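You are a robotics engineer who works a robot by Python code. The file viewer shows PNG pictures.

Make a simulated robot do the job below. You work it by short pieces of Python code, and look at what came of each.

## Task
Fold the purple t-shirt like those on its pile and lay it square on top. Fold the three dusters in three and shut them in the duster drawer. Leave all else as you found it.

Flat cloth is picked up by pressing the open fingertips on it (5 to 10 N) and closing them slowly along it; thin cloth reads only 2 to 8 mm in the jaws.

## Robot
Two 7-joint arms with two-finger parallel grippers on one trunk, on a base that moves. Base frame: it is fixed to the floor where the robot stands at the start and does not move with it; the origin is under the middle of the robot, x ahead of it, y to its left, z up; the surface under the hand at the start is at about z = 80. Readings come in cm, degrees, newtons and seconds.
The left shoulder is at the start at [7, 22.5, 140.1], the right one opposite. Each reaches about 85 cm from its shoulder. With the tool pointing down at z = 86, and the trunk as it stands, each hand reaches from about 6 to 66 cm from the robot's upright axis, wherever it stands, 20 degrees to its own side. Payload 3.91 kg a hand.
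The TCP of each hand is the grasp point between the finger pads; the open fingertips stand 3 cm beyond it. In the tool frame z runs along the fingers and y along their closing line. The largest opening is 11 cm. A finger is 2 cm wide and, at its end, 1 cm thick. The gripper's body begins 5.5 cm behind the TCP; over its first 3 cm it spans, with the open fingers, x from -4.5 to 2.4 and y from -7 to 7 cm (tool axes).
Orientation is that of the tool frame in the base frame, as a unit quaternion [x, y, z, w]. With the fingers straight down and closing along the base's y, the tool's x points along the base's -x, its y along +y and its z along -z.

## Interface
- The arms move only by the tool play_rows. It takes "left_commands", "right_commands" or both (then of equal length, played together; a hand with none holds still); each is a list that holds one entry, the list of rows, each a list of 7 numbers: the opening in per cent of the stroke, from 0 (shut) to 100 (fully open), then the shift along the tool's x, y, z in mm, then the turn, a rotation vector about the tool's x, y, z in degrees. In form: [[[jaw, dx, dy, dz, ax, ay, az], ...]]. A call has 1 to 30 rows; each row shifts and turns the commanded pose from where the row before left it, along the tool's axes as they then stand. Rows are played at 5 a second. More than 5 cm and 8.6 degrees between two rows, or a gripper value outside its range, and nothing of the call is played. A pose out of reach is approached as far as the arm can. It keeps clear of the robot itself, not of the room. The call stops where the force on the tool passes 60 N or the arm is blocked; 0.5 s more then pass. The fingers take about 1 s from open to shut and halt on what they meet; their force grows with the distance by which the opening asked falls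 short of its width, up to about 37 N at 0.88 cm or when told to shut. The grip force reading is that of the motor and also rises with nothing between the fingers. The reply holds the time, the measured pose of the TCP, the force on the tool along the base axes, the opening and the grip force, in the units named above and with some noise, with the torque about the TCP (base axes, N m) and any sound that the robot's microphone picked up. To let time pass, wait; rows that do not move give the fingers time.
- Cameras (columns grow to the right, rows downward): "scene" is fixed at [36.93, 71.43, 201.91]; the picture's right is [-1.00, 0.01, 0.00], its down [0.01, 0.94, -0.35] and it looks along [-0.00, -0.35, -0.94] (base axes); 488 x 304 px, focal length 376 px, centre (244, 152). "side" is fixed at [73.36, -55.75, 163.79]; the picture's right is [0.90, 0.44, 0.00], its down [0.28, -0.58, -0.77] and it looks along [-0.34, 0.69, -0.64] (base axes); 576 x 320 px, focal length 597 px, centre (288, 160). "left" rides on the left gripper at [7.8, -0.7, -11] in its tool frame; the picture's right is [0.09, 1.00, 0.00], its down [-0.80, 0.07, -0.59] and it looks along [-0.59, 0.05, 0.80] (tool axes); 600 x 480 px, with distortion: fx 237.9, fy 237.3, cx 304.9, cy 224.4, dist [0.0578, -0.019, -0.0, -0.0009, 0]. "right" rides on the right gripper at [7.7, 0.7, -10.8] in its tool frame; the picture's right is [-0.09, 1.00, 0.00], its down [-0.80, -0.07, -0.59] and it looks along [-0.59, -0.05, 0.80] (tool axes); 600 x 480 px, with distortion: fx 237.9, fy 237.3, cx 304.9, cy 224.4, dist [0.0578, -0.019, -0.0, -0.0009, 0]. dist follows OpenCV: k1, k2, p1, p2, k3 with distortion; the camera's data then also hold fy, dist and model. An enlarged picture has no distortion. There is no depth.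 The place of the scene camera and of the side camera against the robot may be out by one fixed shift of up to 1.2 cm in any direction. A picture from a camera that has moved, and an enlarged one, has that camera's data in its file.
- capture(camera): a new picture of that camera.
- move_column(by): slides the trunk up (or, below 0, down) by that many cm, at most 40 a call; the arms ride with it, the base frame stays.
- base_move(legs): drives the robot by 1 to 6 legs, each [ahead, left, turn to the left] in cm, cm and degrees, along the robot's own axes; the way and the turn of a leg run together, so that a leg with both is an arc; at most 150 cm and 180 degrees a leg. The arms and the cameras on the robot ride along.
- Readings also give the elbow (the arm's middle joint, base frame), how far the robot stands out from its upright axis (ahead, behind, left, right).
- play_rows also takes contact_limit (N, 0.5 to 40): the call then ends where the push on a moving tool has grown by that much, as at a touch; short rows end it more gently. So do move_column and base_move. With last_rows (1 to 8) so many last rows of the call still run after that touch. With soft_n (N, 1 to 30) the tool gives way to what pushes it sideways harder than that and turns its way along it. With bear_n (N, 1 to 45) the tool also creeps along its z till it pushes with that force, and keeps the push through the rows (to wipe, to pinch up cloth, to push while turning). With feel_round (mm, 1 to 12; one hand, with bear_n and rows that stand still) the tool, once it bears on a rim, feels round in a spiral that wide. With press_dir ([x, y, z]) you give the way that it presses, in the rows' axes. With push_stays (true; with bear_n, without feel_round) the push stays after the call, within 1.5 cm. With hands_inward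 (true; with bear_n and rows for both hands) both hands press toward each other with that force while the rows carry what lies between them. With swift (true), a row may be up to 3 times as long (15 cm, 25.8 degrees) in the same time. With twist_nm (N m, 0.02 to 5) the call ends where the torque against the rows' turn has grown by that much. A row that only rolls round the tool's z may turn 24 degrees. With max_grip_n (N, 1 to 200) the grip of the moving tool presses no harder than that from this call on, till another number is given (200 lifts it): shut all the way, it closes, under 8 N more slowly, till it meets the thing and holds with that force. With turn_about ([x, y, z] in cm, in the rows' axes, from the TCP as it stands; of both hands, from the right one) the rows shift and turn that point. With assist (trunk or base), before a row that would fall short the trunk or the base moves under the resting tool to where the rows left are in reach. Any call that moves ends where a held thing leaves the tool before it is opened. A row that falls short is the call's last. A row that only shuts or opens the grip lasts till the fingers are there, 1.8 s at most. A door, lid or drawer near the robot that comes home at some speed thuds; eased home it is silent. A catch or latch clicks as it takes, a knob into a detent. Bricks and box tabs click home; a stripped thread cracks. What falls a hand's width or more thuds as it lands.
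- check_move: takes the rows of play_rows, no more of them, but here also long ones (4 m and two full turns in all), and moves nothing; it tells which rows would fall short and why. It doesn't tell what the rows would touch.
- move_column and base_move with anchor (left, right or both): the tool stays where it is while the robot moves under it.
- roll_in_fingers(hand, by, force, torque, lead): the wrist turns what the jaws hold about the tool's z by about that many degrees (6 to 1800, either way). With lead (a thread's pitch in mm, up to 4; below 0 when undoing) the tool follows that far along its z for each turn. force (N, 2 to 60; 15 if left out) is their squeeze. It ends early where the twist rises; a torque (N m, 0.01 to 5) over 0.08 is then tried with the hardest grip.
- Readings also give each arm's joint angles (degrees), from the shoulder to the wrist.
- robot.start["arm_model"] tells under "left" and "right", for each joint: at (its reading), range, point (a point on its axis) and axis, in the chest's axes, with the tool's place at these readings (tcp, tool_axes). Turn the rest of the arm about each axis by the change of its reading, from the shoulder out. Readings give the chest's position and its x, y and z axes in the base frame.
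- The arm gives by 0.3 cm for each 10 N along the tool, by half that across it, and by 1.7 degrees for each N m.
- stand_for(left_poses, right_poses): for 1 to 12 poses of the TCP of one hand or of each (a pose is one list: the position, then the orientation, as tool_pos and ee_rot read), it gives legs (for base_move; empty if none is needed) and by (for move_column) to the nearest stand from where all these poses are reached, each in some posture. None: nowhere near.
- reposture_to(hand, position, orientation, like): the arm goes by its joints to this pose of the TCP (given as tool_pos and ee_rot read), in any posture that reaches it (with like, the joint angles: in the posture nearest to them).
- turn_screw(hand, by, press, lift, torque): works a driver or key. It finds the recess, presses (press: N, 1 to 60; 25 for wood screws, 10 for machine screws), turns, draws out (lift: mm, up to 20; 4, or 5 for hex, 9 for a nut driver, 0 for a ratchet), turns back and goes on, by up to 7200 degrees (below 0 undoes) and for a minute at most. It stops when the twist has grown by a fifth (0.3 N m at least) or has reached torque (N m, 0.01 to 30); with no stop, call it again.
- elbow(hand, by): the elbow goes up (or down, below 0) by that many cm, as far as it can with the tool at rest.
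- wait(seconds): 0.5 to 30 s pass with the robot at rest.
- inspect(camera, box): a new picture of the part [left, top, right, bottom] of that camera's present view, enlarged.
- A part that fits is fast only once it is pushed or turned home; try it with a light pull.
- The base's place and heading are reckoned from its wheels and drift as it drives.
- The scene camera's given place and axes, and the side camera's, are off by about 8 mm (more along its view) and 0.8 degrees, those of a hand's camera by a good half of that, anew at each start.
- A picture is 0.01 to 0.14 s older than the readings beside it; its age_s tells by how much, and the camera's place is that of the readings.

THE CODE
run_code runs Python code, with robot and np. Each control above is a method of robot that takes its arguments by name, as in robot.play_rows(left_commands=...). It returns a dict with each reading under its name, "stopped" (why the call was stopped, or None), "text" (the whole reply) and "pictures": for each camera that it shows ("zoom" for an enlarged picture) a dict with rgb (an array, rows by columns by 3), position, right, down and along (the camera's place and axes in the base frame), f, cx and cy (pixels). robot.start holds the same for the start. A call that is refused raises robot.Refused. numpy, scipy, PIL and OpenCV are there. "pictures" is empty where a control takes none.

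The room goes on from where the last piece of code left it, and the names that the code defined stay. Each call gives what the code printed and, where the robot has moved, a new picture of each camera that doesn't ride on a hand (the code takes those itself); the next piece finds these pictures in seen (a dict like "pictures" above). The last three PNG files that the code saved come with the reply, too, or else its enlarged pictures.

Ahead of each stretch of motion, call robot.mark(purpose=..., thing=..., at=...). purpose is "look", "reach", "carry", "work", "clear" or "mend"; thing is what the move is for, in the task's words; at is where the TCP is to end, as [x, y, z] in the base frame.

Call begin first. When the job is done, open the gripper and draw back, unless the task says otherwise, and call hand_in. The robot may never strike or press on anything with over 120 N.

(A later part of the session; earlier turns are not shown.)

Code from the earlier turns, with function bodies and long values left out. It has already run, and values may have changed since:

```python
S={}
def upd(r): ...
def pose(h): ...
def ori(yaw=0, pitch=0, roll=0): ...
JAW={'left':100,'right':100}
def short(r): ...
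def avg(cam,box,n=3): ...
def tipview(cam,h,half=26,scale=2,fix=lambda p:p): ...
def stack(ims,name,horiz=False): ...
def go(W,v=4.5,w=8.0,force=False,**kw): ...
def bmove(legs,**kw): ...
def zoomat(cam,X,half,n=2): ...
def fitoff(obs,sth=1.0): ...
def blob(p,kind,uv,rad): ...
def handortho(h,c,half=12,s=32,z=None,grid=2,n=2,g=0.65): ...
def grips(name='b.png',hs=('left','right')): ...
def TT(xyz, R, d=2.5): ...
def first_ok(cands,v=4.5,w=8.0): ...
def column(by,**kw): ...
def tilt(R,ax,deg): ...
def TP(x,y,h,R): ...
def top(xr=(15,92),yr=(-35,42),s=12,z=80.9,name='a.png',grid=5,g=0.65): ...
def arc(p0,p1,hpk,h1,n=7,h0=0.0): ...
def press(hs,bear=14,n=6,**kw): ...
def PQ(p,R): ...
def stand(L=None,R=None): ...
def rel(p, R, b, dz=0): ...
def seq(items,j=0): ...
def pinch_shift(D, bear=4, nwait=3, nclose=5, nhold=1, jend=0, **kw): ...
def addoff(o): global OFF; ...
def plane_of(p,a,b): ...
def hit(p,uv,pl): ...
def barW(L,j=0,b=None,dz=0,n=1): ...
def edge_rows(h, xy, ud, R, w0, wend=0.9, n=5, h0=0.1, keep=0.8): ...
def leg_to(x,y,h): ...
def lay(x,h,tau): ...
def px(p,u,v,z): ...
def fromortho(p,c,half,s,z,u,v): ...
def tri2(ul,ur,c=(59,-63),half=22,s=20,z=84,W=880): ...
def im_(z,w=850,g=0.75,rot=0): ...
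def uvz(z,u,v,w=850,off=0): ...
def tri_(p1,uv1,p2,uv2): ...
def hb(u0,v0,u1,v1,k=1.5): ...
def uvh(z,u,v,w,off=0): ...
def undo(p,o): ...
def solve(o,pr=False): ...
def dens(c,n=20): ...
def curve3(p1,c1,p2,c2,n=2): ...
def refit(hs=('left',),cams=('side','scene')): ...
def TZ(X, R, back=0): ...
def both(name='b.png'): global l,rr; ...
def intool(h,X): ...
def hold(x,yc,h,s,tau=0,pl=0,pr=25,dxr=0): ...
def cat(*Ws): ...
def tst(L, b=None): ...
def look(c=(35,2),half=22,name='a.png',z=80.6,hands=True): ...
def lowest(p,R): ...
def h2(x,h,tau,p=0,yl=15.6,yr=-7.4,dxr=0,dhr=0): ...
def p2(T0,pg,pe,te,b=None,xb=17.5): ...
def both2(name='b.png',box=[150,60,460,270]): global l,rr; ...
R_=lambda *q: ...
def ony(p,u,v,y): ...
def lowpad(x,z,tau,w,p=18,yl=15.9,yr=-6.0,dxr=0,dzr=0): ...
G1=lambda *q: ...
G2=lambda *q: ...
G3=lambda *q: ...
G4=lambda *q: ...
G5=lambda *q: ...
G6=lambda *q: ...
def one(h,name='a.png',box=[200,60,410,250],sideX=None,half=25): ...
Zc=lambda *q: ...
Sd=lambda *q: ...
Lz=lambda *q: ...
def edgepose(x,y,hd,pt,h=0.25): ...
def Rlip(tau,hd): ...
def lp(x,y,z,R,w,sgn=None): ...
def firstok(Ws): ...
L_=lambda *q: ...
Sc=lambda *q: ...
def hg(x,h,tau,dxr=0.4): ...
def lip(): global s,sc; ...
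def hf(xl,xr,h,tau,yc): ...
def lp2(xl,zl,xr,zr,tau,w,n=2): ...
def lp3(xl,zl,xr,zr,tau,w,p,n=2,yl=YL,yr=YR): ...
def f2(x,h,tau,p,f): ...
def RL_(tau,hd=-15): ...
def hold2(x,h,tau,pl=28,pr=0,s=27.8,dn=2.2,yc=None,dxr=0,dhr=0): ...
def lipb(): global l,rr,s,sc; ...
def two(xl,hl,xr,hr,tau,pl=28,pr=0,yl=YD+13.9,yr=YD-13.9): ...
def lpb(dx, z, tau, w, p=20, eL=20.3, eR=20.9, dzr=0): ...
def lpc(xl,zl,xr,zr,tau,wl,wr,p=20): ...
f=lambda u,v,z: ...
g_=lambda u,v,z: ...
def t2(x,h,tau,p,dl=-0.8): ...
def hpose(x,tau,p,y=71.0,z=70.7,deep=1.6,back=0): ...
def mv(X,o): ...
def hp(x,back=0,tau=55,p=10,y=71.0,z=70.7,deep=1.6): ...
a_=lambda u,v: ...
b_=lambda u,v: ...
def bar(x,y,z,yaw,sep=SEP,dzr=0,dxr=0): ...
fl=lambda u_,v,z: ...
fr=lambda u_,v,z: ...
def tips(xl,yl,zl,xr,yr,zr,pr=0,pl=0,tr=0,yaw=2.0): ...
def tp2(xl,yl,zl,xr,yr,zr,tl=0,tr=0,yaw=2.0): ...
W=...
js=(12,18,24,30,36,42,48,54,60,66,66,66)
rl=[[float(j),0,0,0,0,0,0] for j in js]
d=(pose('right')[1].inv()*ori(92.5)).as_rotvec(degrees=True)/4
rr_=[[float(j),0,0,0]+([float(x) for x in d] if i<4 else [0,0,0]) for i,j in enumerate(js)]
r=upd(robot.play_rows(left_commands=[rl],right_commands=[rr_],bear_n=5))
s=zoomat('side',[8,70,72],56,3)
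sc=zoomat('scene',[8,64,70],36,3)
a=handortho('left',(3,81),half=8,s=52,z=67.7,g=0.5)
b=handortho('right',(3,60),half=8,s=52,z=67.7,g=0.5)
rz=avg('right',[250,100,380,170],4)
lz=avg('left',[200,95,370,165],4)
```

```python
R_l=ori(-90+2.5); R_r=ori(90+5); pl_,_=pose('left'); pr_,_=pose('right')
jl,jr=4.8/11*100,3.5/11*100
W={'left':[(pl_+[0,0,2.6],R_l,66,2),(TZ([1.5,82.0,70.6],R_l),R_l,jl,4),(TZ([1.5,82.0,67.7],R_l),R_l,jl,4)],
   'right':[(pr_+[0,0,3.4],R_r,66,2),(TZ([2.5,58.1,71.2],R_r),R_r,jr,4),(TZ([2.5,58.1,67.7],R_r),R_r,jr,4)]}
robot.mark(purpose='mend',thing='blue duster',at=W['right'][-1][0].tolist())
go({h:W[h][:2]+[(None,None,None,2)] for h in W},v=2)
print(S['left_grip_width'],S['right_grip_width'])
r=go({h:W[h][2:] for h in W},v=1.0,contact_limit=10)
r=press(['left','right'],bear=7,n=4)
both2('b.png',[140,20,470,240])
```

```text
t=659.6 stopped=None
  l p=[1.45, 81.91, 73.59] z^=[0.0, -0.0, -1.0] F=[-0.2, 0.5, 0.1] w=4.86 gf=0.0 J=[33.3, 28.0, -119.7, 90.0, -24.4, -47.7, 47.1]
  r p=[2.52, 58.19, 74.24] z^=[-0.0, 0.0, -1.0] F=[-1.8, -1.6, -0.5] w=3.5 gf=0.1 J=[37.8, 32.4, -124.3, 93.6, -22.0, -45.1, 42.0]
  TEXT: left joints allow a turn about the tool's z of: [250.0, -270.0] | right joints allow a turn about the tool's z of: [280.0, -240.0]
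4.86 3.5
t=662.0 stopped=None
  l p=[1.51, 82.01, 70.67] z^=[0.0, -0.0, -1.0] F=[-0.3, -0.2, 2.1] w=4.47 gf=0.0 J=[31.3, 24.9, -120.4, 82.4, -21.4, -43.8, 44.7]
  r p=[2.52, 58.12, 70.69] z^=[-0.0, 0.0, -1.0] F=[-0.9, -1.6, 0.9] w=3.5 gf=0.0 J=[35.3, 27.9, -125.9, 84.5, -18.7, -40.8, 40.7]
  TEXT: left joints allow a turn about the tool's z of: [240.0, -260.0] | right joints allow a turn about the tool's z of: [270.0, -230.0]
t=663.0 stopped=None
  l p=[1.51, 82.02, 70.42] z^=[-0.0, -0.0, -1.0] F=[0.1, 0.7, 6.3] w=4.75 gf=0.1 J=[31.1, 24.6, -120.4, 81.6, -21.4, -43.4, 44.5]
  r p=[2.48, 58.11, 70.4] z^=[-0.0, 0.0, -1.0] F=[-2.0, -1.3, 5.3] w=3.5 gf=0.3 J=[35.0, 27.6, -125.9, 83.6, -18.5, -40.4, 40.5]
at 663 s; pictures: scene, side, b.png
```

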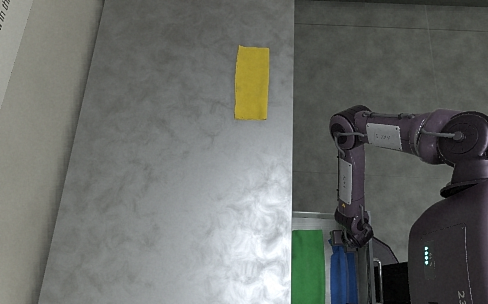

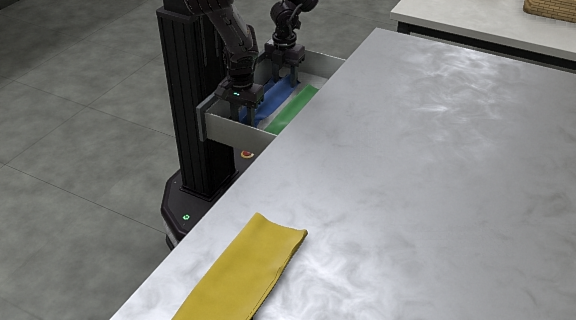

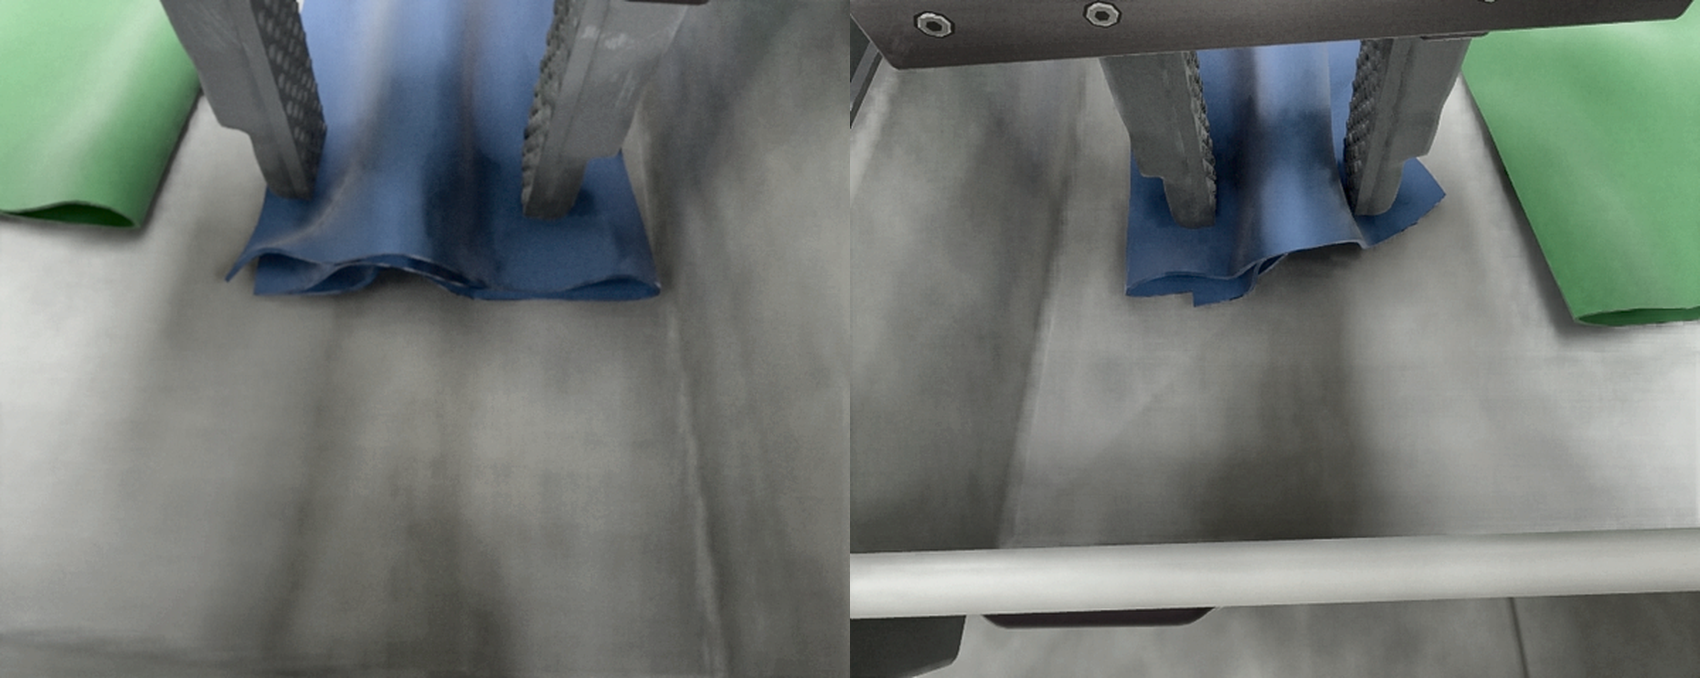

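```python
def spread(spec,n=8,bear=7,nhold=2,lag=1):
    # spec: hand -> (w_end_cm, shift vector in base cm)
    k={}
    for h,(w1,D) in spec.items():
        j0=JAW[h]; j1=w1/11*100; d=pose(h)[1].inv().apply(np.array(D,float))*10/n; rows=[]
        for i in range(n+lag+nhold):
            j=j0+(j1-j0)*min(1,(i+1)/n); m=1.0 if lag<=i<n+lag else 0.0
            rows.append([float(j),float(d[0]*m),float(d[1]*m),0,0,0,0])
        k[h+'_commands']=[rows]; JAW[h]=j1
    r=upd(robot.play_rows(**k,bear_n=bear)); print(short(r)); return r
robot.mark(purpose='mend',thing='blue duster',at=[4.2,58.1,70.4])
r=spread({'left':(7.5,[1.5,0,0]),'right':(7.8,[1.7,0,0])})
both2('b.png',[140,20,470,240])
s=zoomat('side',[8,70,72],56,3); sc=zoomat('scene',[8,64,70],36,3); stack([im_(s,1000,0.55),im_(sc,700,0.55)],'a.png',True)
```

```text
t=666.0 stopped=None
  l p=[2.92, 81.97, 70.34] z^=[-0.01, -0.0, -1.0] F=[-1.6, -1.5, 5.3] w=7.5 gf=0.4 J=[31.6, 24.5, -118.4, 80.5, -23.9, -41.8, 44.6]
  r p=[4.14, 58.11, 70.37] z^=[-0.0, 0.01, -1.0] F=[-1.7, -1.3, 5.4] w=7.74 gf=0.1 J=[35.9, 27.7, -124.5, 82.8, -20.1, -39.0, 40.1]
at 666 s; pictures: scene, side, b.png, a.png
```

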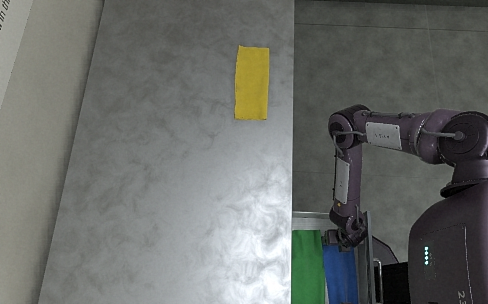

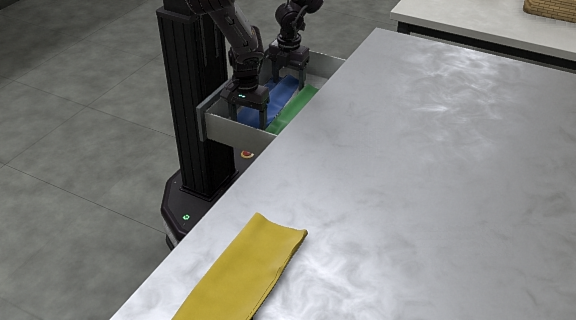

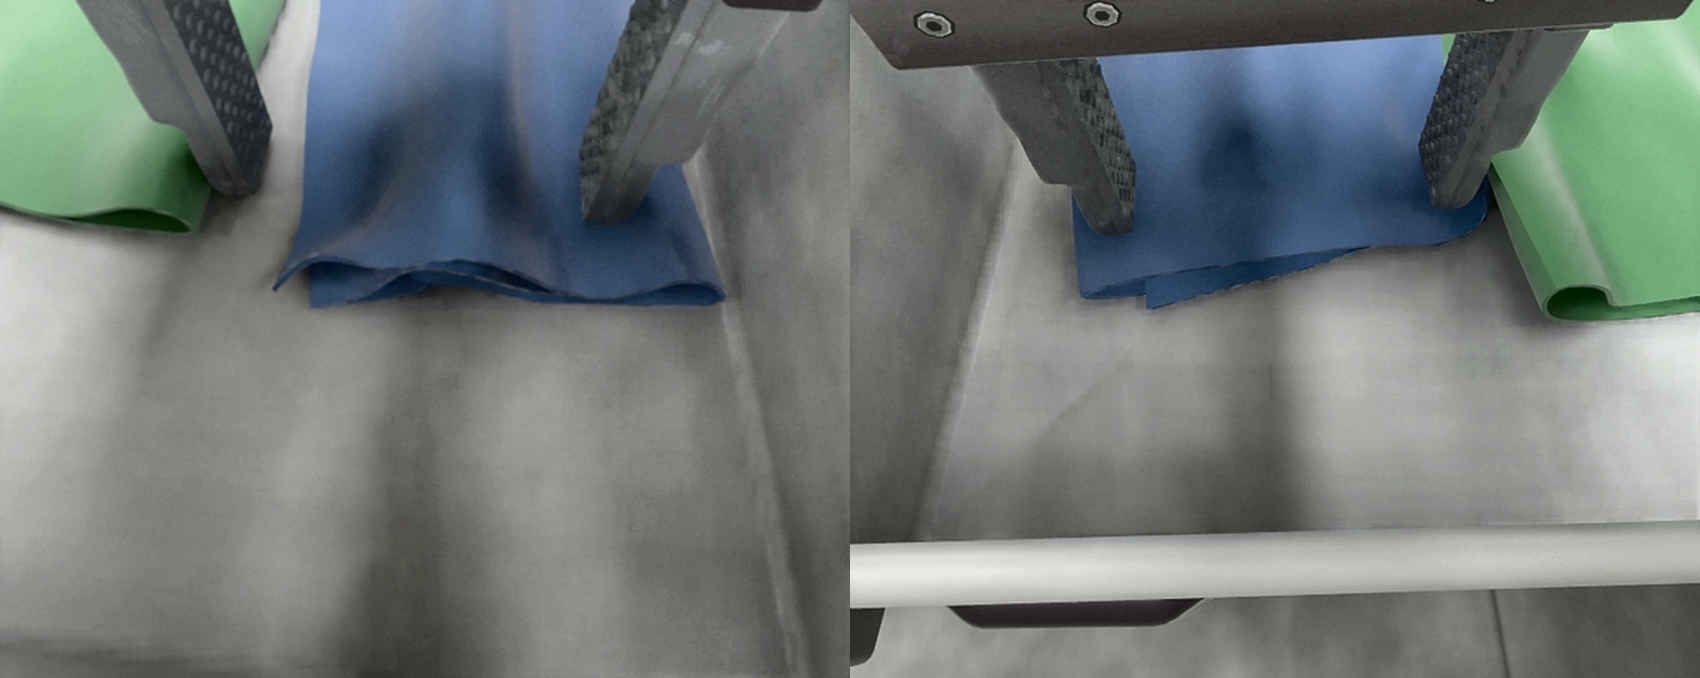

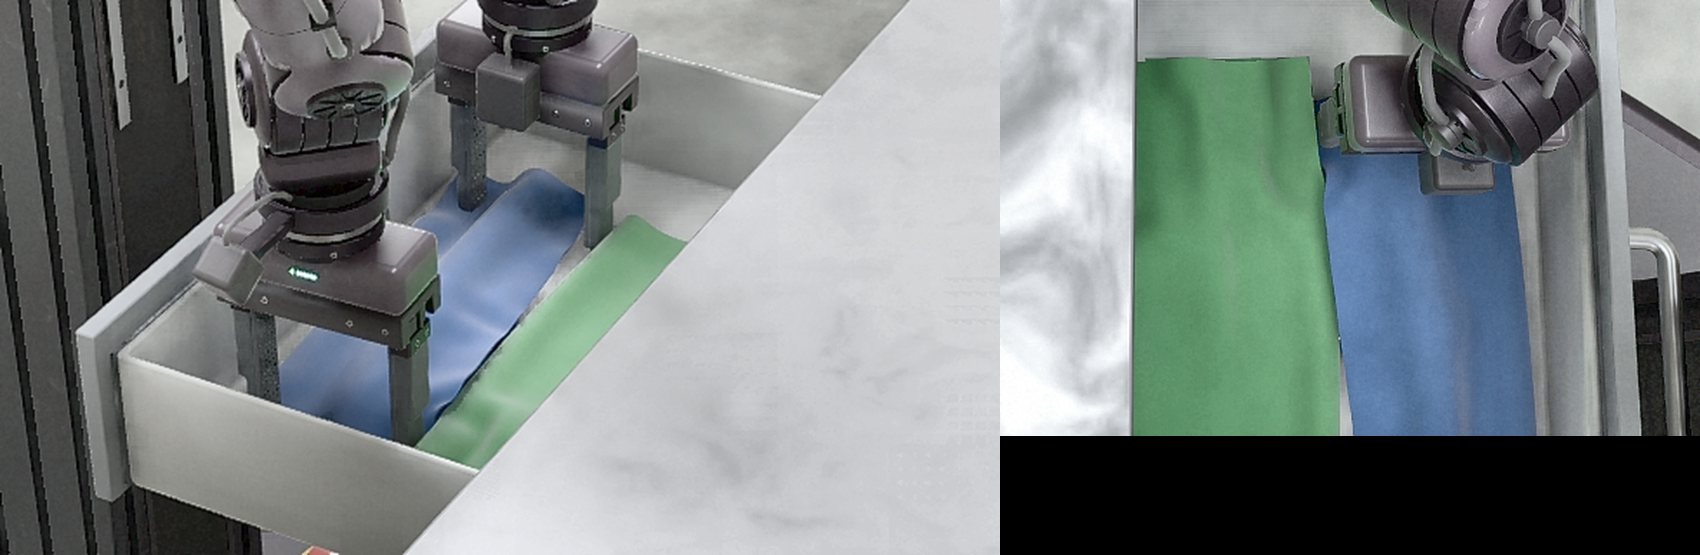

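```python
pl_,_=pose('left'); jl=2.9/11*100
W={'left':[(pl_+[0,0,2.8],R_l,66,2),(TZ([0.9,81.5,70.4],R_l),R_l,jl,4),(None,None,jl,2)]}
robot.mark(purpose='mend',thing='blue duster',at=[2.3,81.5,70.4])
go(W,v=2)
go({'left':[(TZ([0.9,81.5,67.6],R_l),R_l,jl,4)]},v=1.0,contact_limit=10)
press(['left'],bear=7,n=3)
r=spread({'left':(5.5,[1.5,0,0])},n=6)
both2('b.png',[140,20,470,240])
s=zoomat('side',[8,70,72],56,3); sc=zoomat('scene',[8,64,70],36,3); stack([im_(s,1000,0.55),im_(sc,700,0.55)],'a.png',True)
```

```text
t=668.2 stopped=None
  l p=[0.96, 81.54, 73.21] z^=[0.01, 0.0, -1.0] F=[-1.4, 0.7, 1.0] w=3.67 gf=0.3 J=[31.6, 27.5, -119.0, 89.0, -22.9, -48.8, 45.4]
  r p=[4.15, 58.11, 70.37] z^=[-0.0, 0.0, -1.0] F=[-1.4, -1.3, 5.0] w=7.74 gf=0.1 J=[35.9, 27.7, -124.5, 82.8, -20.1, -39.0, 40.1]
  TEXT: left joints allow a turn about the tool's z of: [250.0, -270.0]
t=669.6 stopped=None
  l p=[0.88, 81.5, 70.63] z^=[0.0, 0.0, -1.0] F=[-0.2, -0.5, 1.0] w=2.86 gf=0.1 J=[29.7, 24.7, -119.1, 82.1, -21.0, -45.0, 43.8]
  r p=[4.15, 58.1, 70.37] z^=[-0.0, 0.01, -1.0] F=[-1.5, -1.1, 4.9] w=7.74 gf=0.1 J=[35.9, 27.7, -124.5, 82.8, -20.1, -39.0, 40.1]
  TEXT: left joints allow a turn about the tool's z of: [240.0, -260.0]
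t=670.5 stopped=None
  l p=[0.93, 81.52, 70.31] z^=[0.0, 0.0, -1.0] F=[0.0, 0.7, 8.7] w=2.88 gf=0.1 J=[29.4, 24.3, -119.2, 81.2, -20.6, -44.8, 43.6]
  r p=[4.15, 58.1, 70.37] z^=[-0.0, 0.01, -1.0] F=[-1.4, -1.2, 4.9] w=7.74 gf=0.0 J=[35.9, 27.7, -124.5, 82.8, -20.1, -38.9, 40.1]
t=672.8 stopped=None
  l p=[2.29, 81.45, 70.33] z^=[-0.01, -0.0, -1.0] F=[-2.2, 0.6, 7.1] w=5.43 gf=0.1 J=[30.1, 24.5, -117.5, 80.6, -22.7, -43.0, 43.2]
  r p=[4.15, 58.1, 70.37] z^=[-0.0, 0.01, -1.0] F=[-1.2, -1.1, 5.0] w=7.74 gf=0.1 J=[35.9, 27.7, -124.5, 82.8, -20.1, -38.9, 40.1]
at 673 s; pictures: scene, side, b.png, a.png
```

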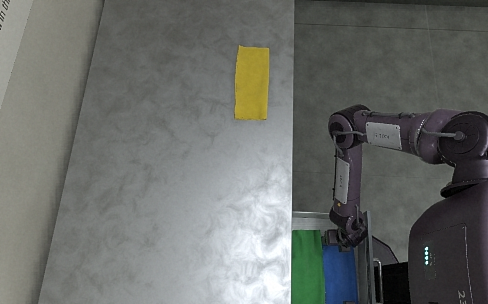

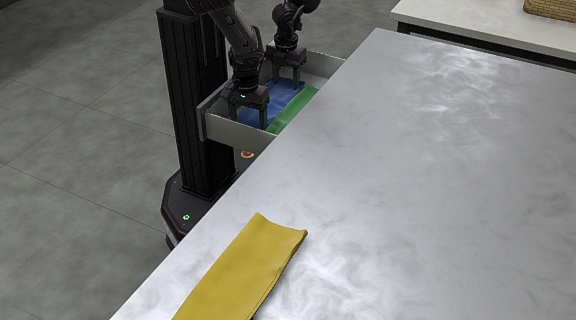

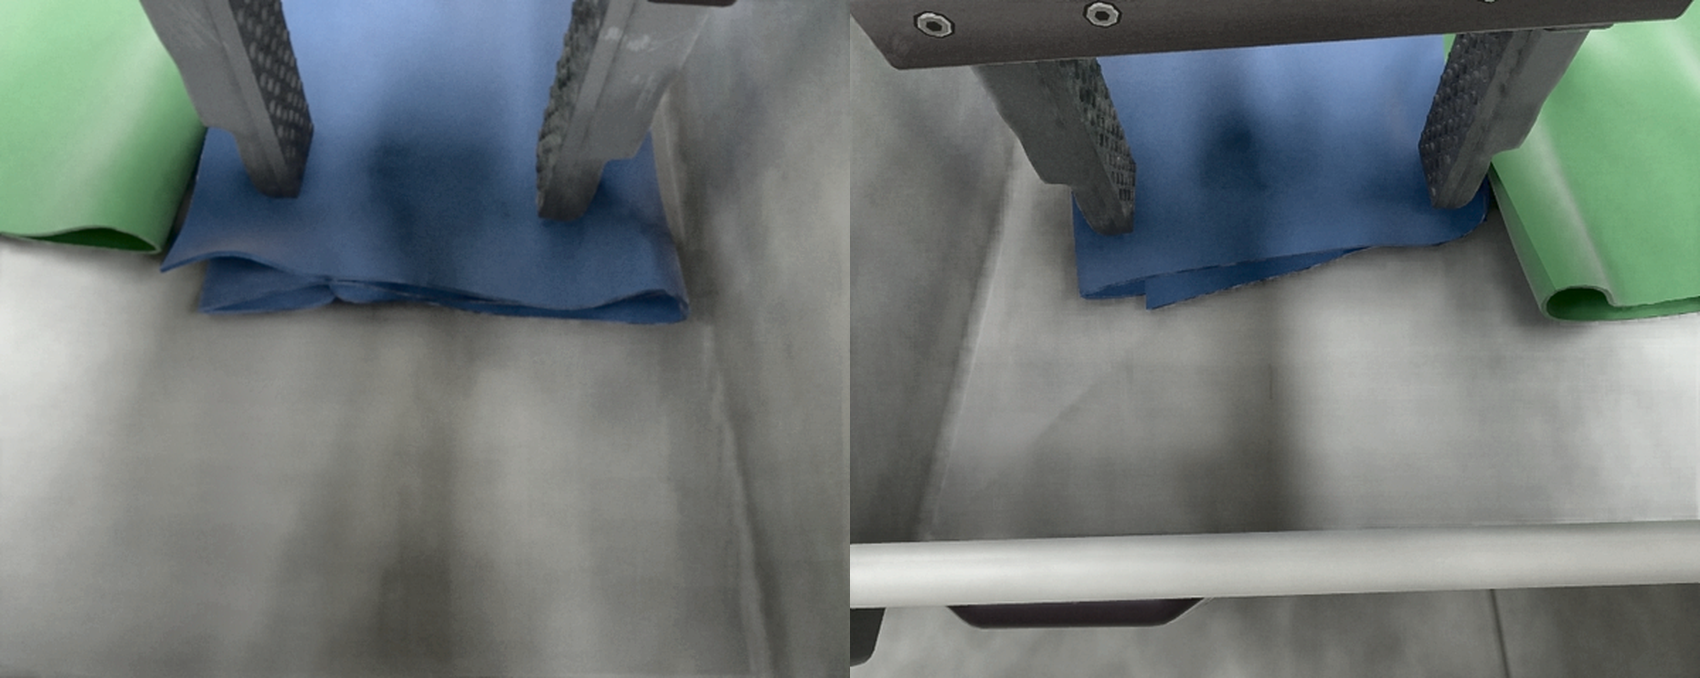

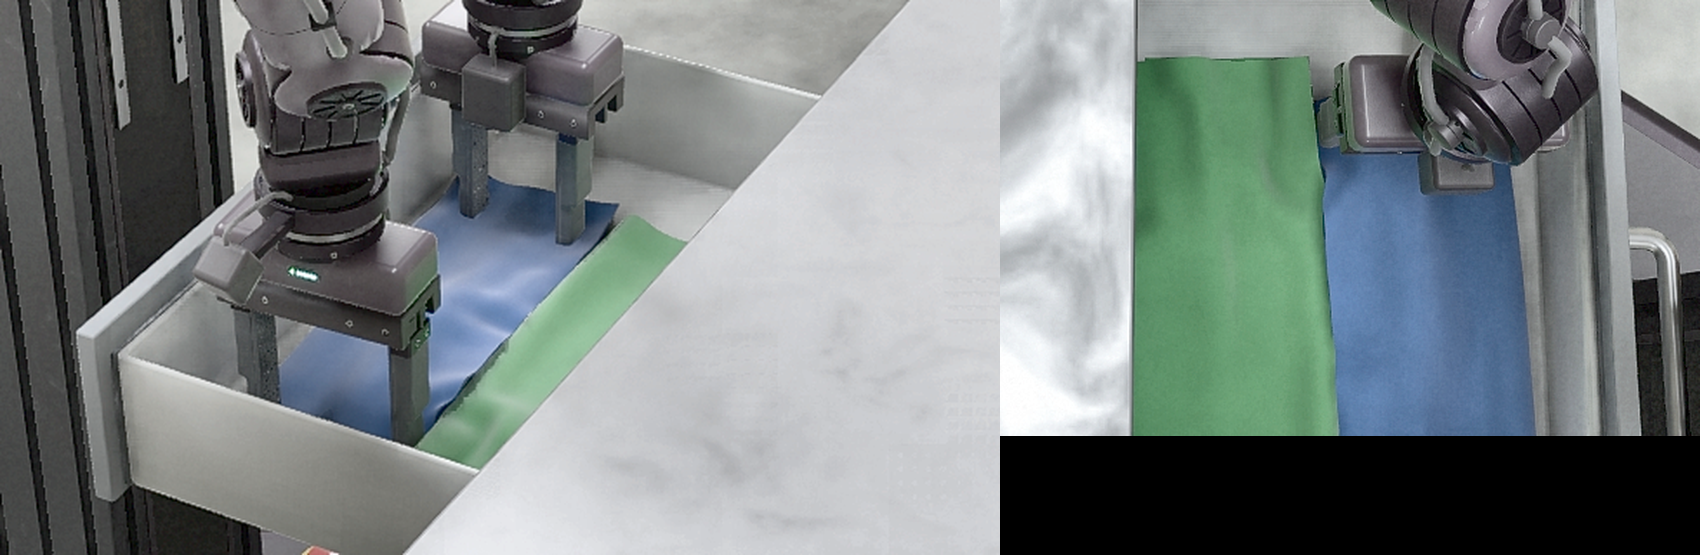

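```python
pl_,Rl_=pose('left'); pr_,Rr_=pose('right'); R_r=ori(92.5)
W={'left':[(pl_+[0,0,2.5],Rl_,50,2),(np.array([8.5,83.0,87.]),R_l,30)],'right':[(pr_+[0,0,2.5],Rr_,70,2),(np.array([9.5,59.0,87.]),R_r,30)]}
robot.mark(purpose='clear',thing='blue duster',at=W['right'][-1][0].tolist())
go(W,v=3.5)
a=handortho('left',(8,78),half=14,s=30,z=67.8); b=handortho('right',(8,62),half=14,s=30,z=67.6); stack([a,b],'b.png',True)
s=zoomat('side',[8,70,70],56,3); sc=zoomat('scene',[8,64,70],36,3); stack([im_(s,1000,0.55),im_(sc,700,0.55)],'a.png',True)
I=top((12,52),(-18,30),s=18,z=80.6,name='c.png',grid=2)
```

```text
t=674.6 stopped=None
  l p=[8.64, 83.06, 86.84] z^=[0.01, 0.0, -1.0] F=[-0.4, 1.1, 0.3] w=3.45 gf=0.1 J=[39.9, 40.1, -100.0, 113.4, -59.6, -51.6, 63.8]
  r p=[9.6, 59.01, 86.9] z^=[0.0, -0.01, -1.0] F=[-0.9, -1.2, 0.6] w=5.39 gf=0.1 J=[47.9, 41.1, -108.4, 114.5, -56.1, -47.3, 62.8]
  TEXT: left joints allow a turn about the tool's z of: [260.0, -300.0] | right joints allow a turn about the tool's z of: [300.0, -260.0]
at 675 s; pictures: scene, side, b.png, a.png, c.png
```

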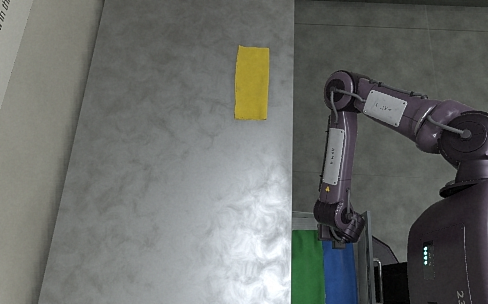

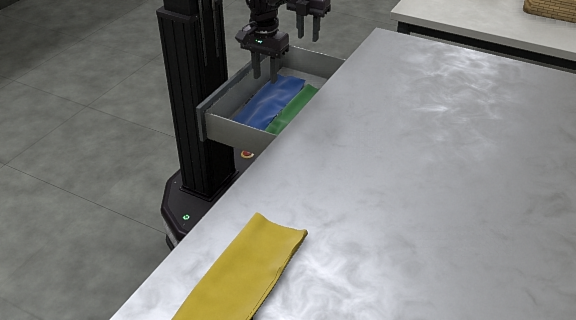

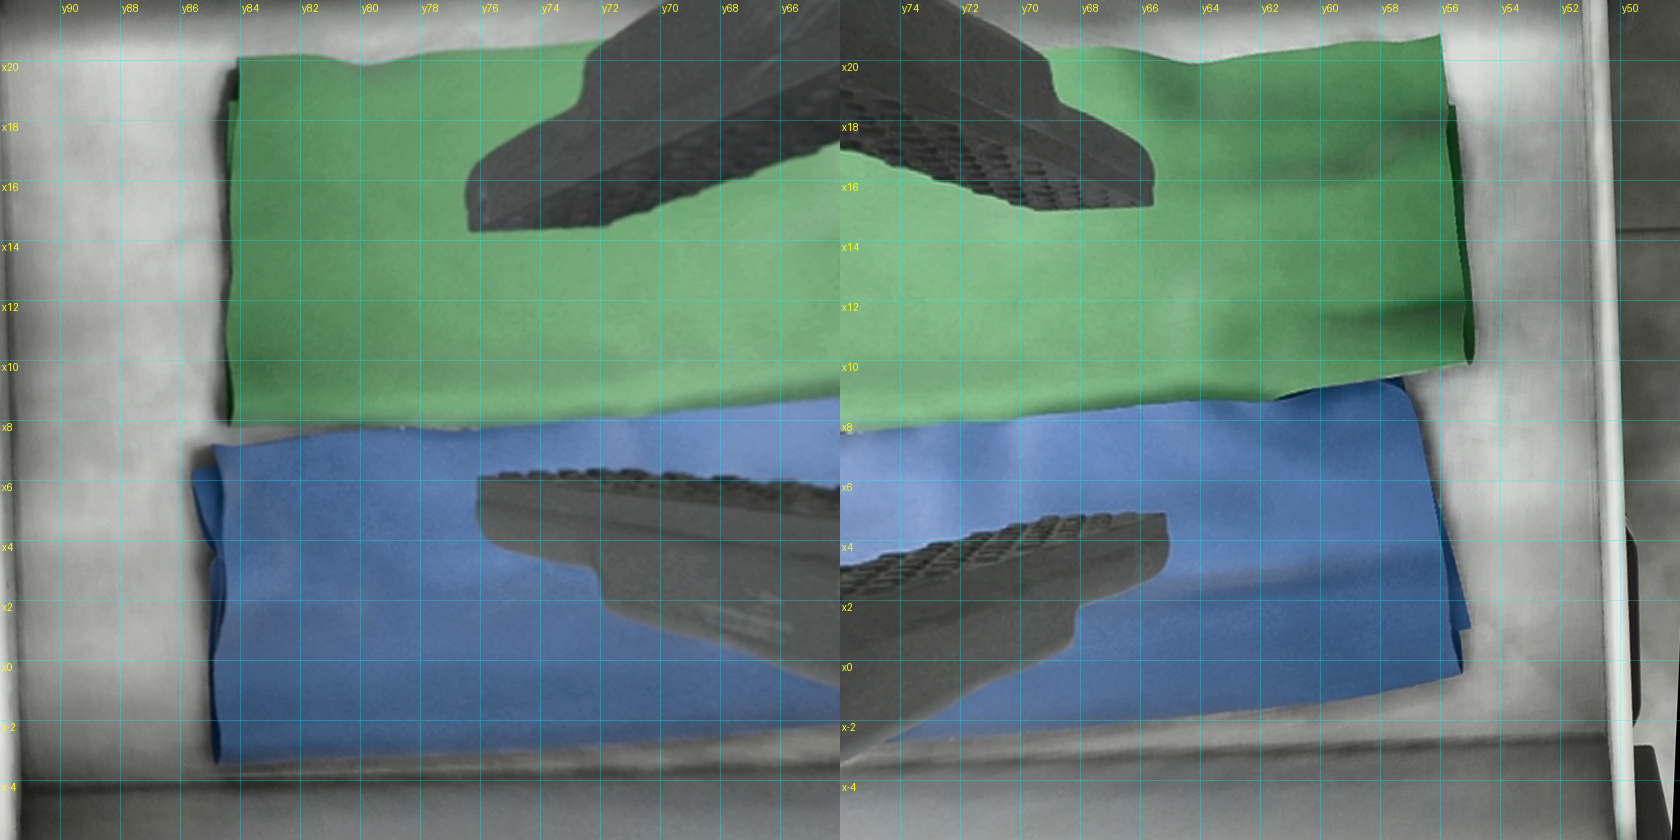

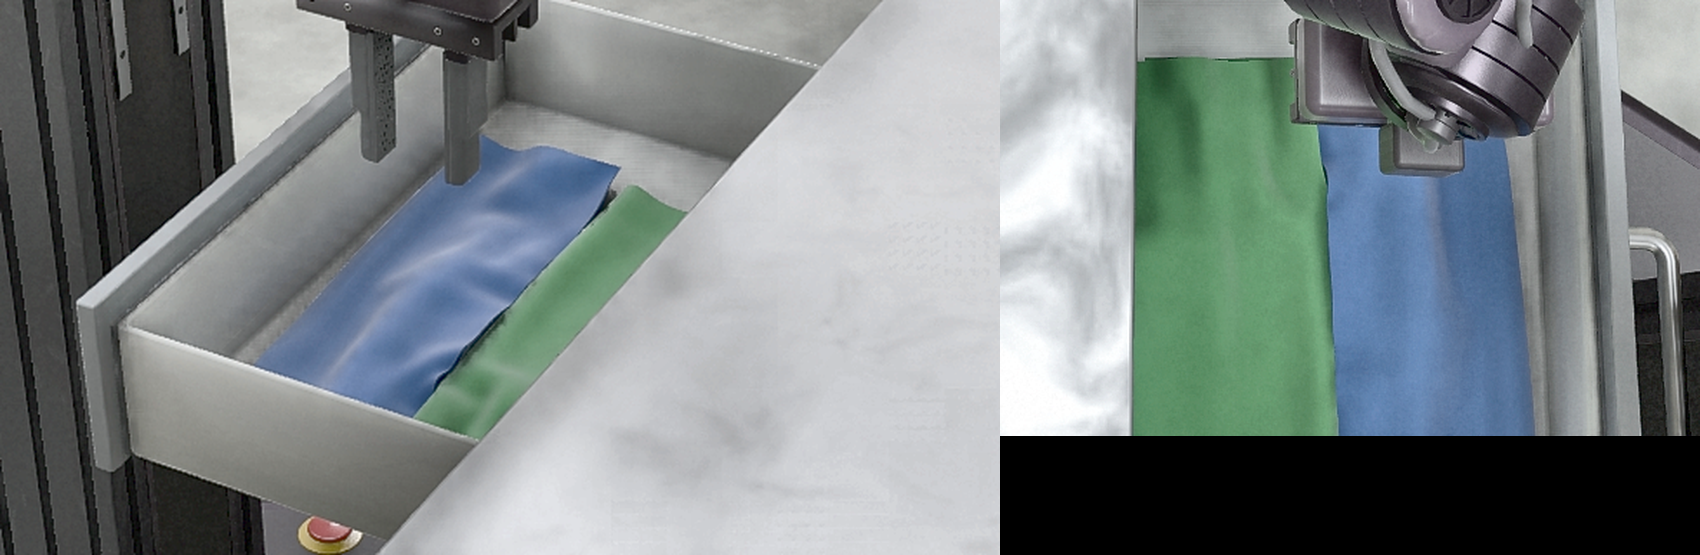

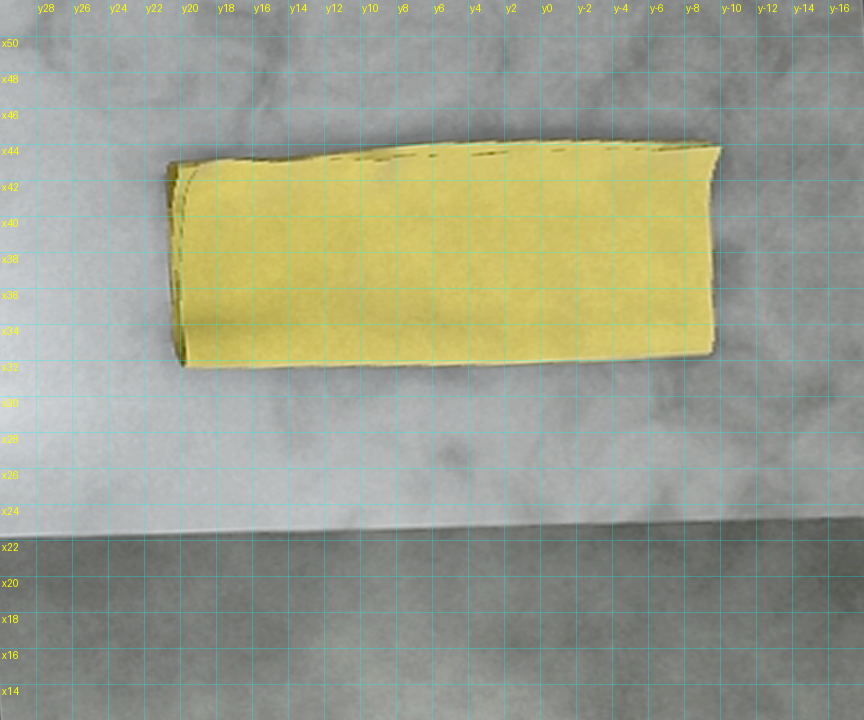

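```python
W=barW([bar(14,71.6,86.5,1.5,24),bar(36.0,72.5,86.5,1.5,24)],j=6)
robot.mark(purpose='reach',thing='yellow duster',at=[38.2,-6.7,89.5])
go(W,v=4.5)
bmove([leg_to(-9.3,4.0,1.5)])
a=handortho('left',(33,16),half=13,s=32,z=80.8); b=handortho('right',(33,-6),half=13,s=32,z=80.8); stack([a,b],'b.png',True)
l=avg('left',[180,20,430,200],3); rr=avg('right',[180,20,430,200],3); stack([im_(l,850,0.6,180),im_(rr,850,0.6,180)],'a.png',True)
print(S['left_elbow'],S['right_elbow'])
```

```text
t=678.0 stopped=None
  l p=[35.62, 84.46, 89.39] z^=[-0.01, -0.0, -1.0] F=[-0.2, 0.2, -0.4] w=0.84 gf=0.1 J=[57.9, 25.9, -87.1, 73.3, -69.8, -23.6, 42.5]
  r p=[36.22, 60.46, 89.41] z^=[-0.0, 0.0, -1.0] F=[-0.7, -1.8, 0.8] w=0.9 gf=0.0 J=[62.8, 25.7, -95.2, 74.4, -66.2, -18.7, 45.7]
  TEXT: left joints allow a turn about the tool's z of: [240.0, -300.0] | right joints allow a turn about the tool's z of: [300.0, -240.0]
t=682.2 stopped=None
  l p=[37.24, 15.87, 89.36] z^=[-0.01, -0.0, -1.0] F=[-0.4, -1.2, 0.8] w=0.84 gf=0.0 J=[57.9, 25.9, -87.1, 73.2, -69.8, -23.6, 42.5]
  r p=[38.33, -8.16, 89.39] z^=[-0.0, 0.01, -1.0] F=[-1.5, -2.0, 0.4] w=0.79 gf=0.0 J=[62.8, 25.6, -95.1, 74.0, -66.2, -18.4, 45.4]
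  base [-9.39, 2.15, 2.2] chest [-8.93, 2.09, 140.04]
[19.8, 36.9, 125.4] [23.4, -30.5, 127.1]
at 682 s; pictures: scene, side, b.png, a.png
```

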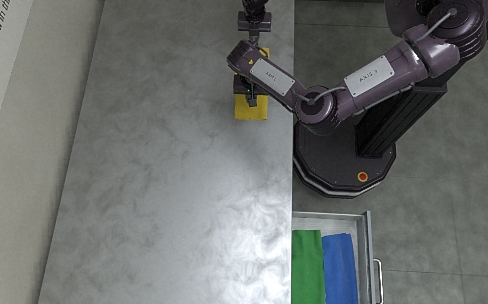

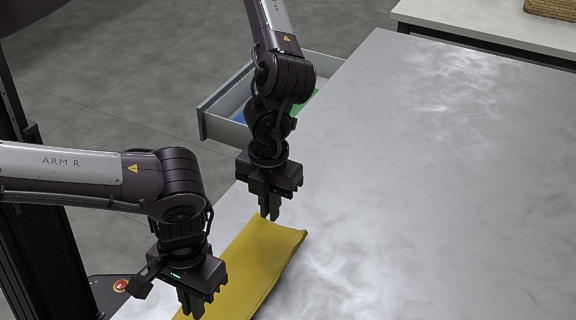

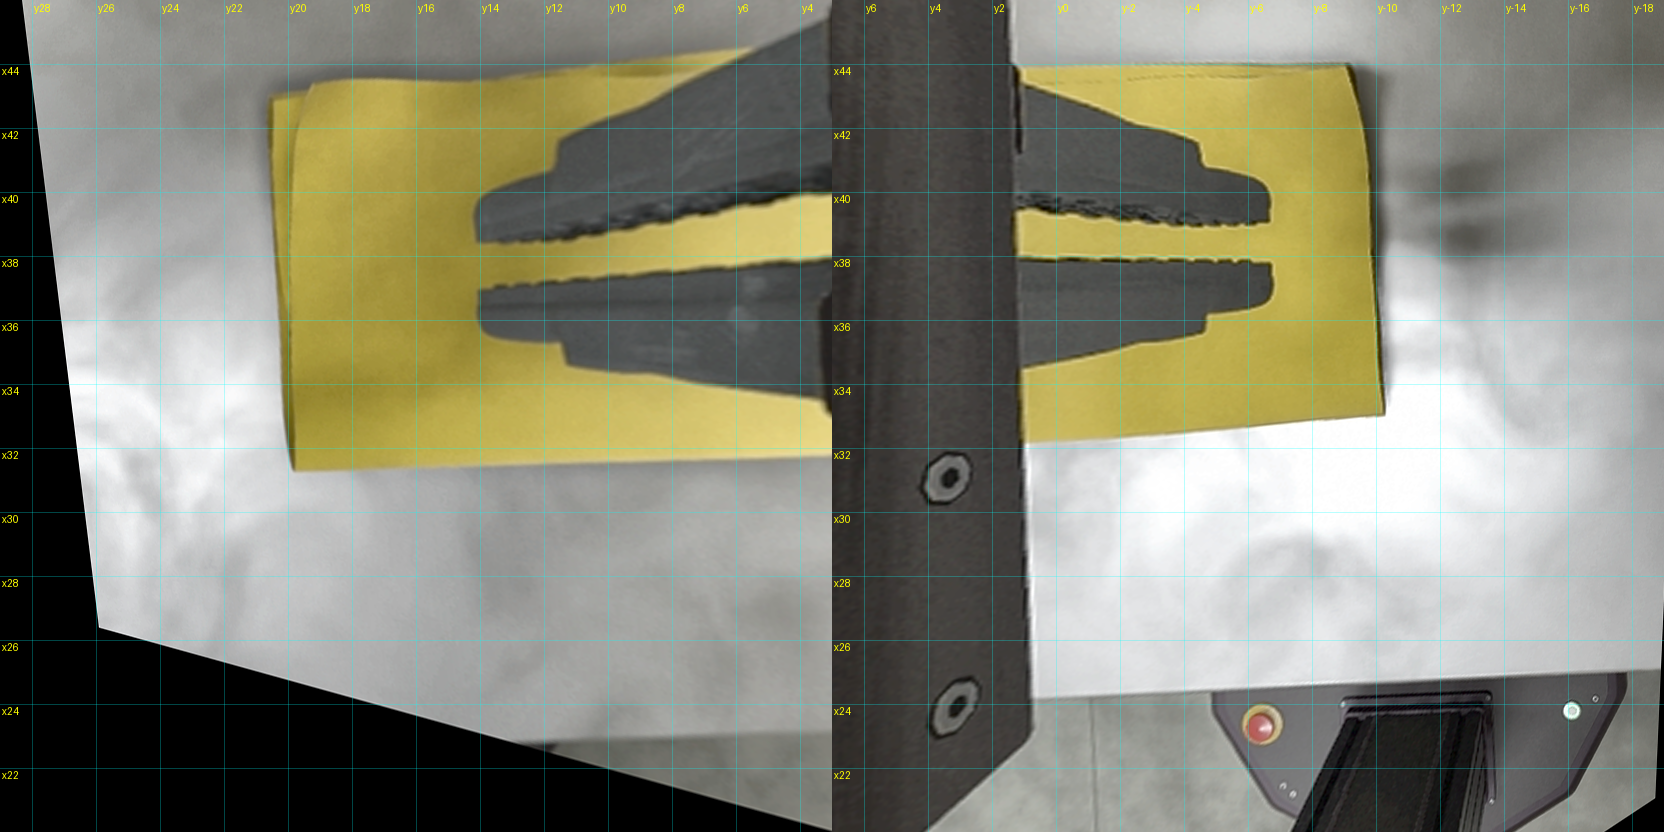

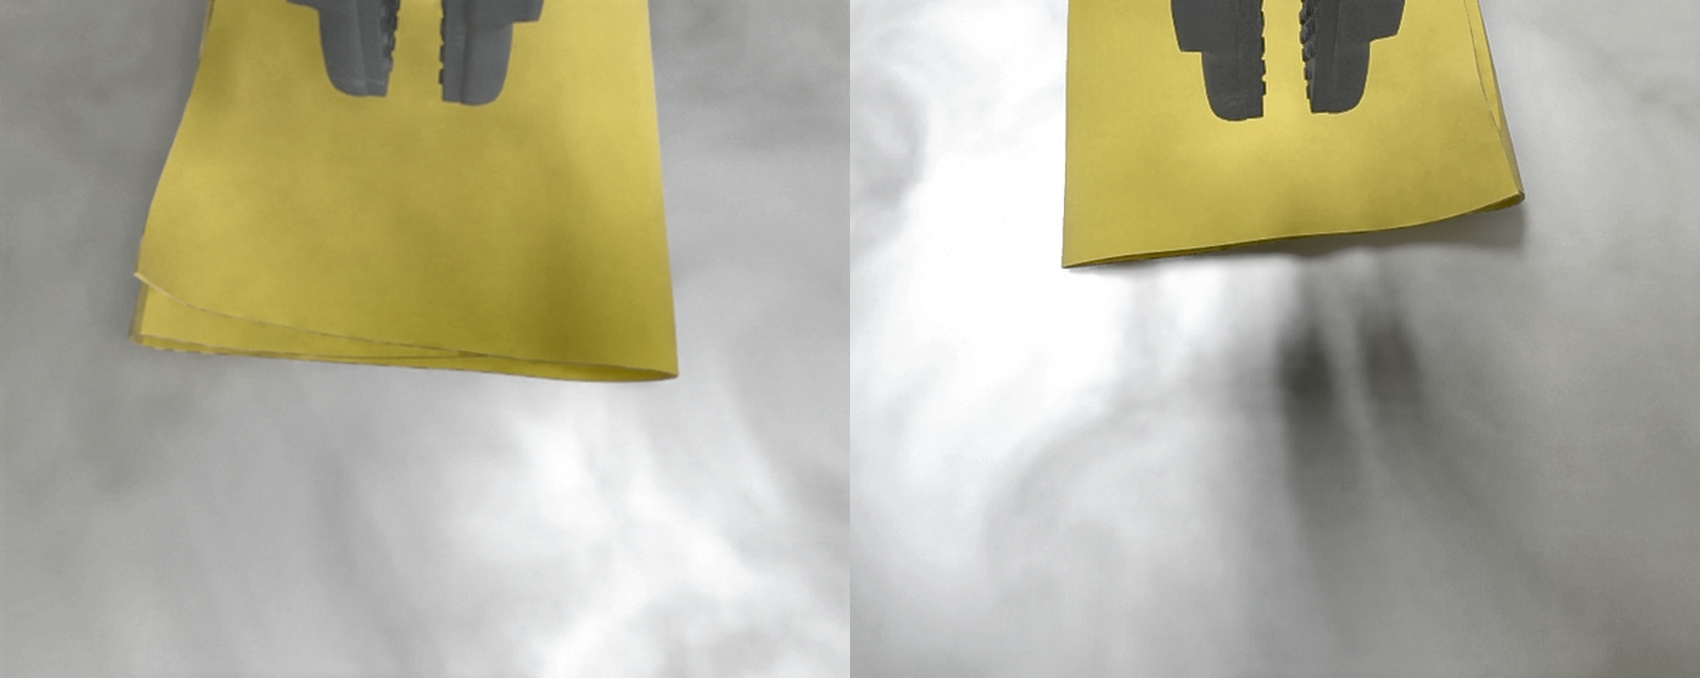

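```python
im,zs,T=tipview('side','right',16,1); im2,zs2,T2=tipview('side','left',16,1); stack([im,im2],'a.png',True)
```

```text
side right [[[304.0, 216.0], [229.0, 312.0], [176.0, 287.0], [251.0, 191.0]], [[346.0, 236.0], [272.0, 333.0], [326.0, 359.0], [400.0, 261.0]]]
side left [[[281.0, 203.0], [334.0, 133.0], [382.0, 152.0], [330.0, 222.0]], [[241.0, 187.0], [294.0, 118.0], [247.0, 100.0], [193.0, 168.0]]]
at 682 s; pictures: a.png
```

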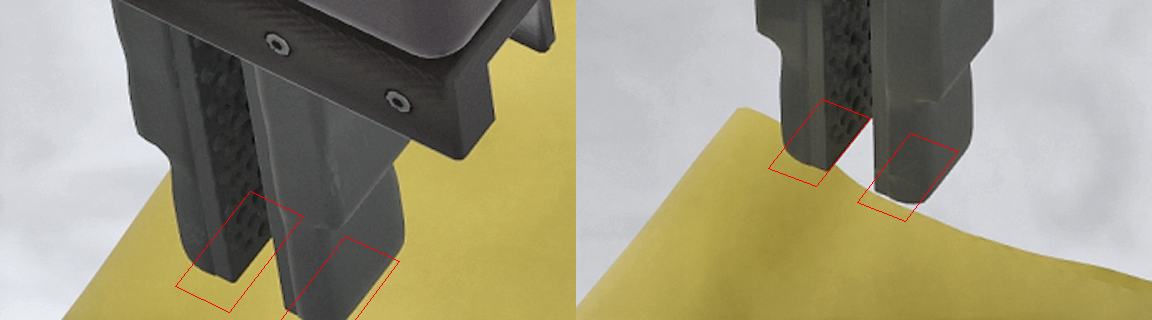

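```python
o=fitoff([(zs,(235,283),T[0][1]),(zs,(285,308),T[1][1]),(zs2,(828-576,172),T2[1][0]),(zs2,(875-576,190),T2[0][0])],sth=1.0); addoff(o)
I=top((14,48),(-18,30),s=20,z=80.3,name='c.png',grid=2)
print([mv(X,o).round(1) for X in [(22.4,20,80),(23.1,-10,80),(31.7,20,80),(32.4,-9.6,80)]])
```

```text
off [ 0.09 -0.74  0.43] res [0.08 0.06 0.06 0.08]
OFF [1.46 0.87 4.6 ]
[array([22.3, 19.4, 80. ]), array([ 23.3, -10.6,  80. ]), array([31.6, 19.5, 80. ]), array([ 32.6, -10.1,  80. ])]
at 682 s; pictures: c.png
```

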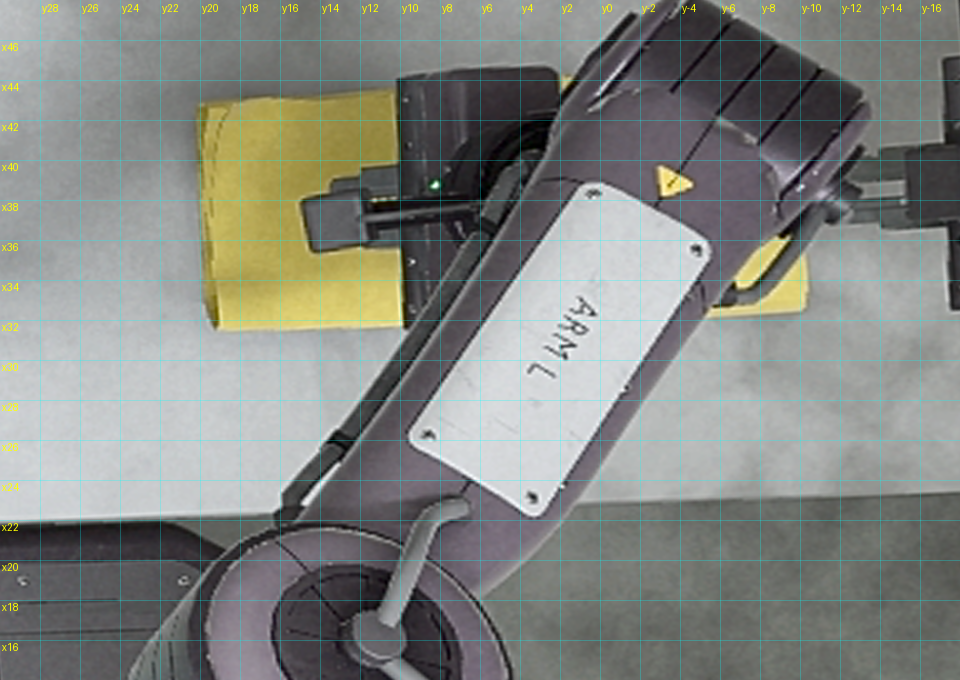

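```python
Rl0=ori(-90+2); Rr0=ori(90+2); ue=np.array([np.cos(np.radians(2)),np.sin(np.radians(2)),0])
W={'left':[(TP(37.8,15.5,2.0,Rl0),Rl0,7),(TP(37.8,15.5,0.6,Rl0),Rl0,7,2)],'right':[(TP(38.6,-5.8,2.0,Rr0),Rr0,7),(TP(38.6,-5.8,0.6,Rr0),Rr0,7,2)]}
robot.mark(purpose='reach',thing='yellow duster',at=W['right'][-1][0].tolist())
go(W,v=2.0)
robot.mark(purpose='work',thing='yellow duster',at=[25.3,-6.2,83.4])
k={}
prof=np.array([0.4,0.8]+[1]*12+[0.8,0.4]); prof=prof/prof.sum()*133
for h in('left','right'):
    d=pose(h)[1].inv().apply(-ue); k[h+'_commands']=[[[7,0,0,0,0,0,0]]*3+[[7,float(d[0]*q),float(d[1]*q),0,0,0,0] for q in prof]]
r=upd(robot.play_rows(**k,bear_n=5)); print(short(r)); print(S['left_elbow'],S['right_elbow'])
a=handortho('left',(25,16),half=11,s=38,z=80.6); b=handortho('right',(25,-6),half=11,s=38,z=80.6); stack([a,b],'b.png',True)
l=avg('left',[150,20,460,240],3); rr=avg('right',[150,20,460,240],3); stack([im_(l,850,0.6,180),im_(rr,850,0.6,180)],'a.png',True)
```

```text
t=684.3 stopped=None
  l p=[37.73, 15.4, 83.98] z^=[-0.0, -0.0, -1.0] F=[-0.5, -0.5, 0.6] w=0.84 gf=0.1 J=[54.4, 20.8, -89.7, 61.9, -61.7, -22.8, 35.0]
  r p=[38.56, -5.95, 83.94] z^=[0.0, -0.0, -1.0] F=[-0.5, -1.5, 2.1] w=0.79 gf=0.0 J=[58.3, 17.2, -97.4, 60.8, -59.9, -18.3, 40.7]
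  TEXT: left joints allow a turn about the tool's z of: [240.0, -270.0] | right joints allow a turn about the tool's z of: [270.0, -240.0]
t=688.5 stopped=None
  l p=[24.56, 14.9, 83.26] z^=[0.0, -0.0, -1.0] F=[1.0, -0.2, 4.4] w=0.7 gf=0.1 J=[45.1, 33.1, -91.8, 89.1, -58.8, -35.9, 46.0]
  r p=[25.39, -6.31, 83.32] z^=[0.0, -0.0, -1.0] F=[2.3, 0.1, 7.2] w=0.79 gf=0.0 J=[50.5, 28.7, -99.1, 87.9, -57.9, -33.2, 52.4]
[14.6, 40.1, 121.5] [19.6, -32.2, 122.5]
at 689 s; pictures: scene, side, b.png, a.png
```

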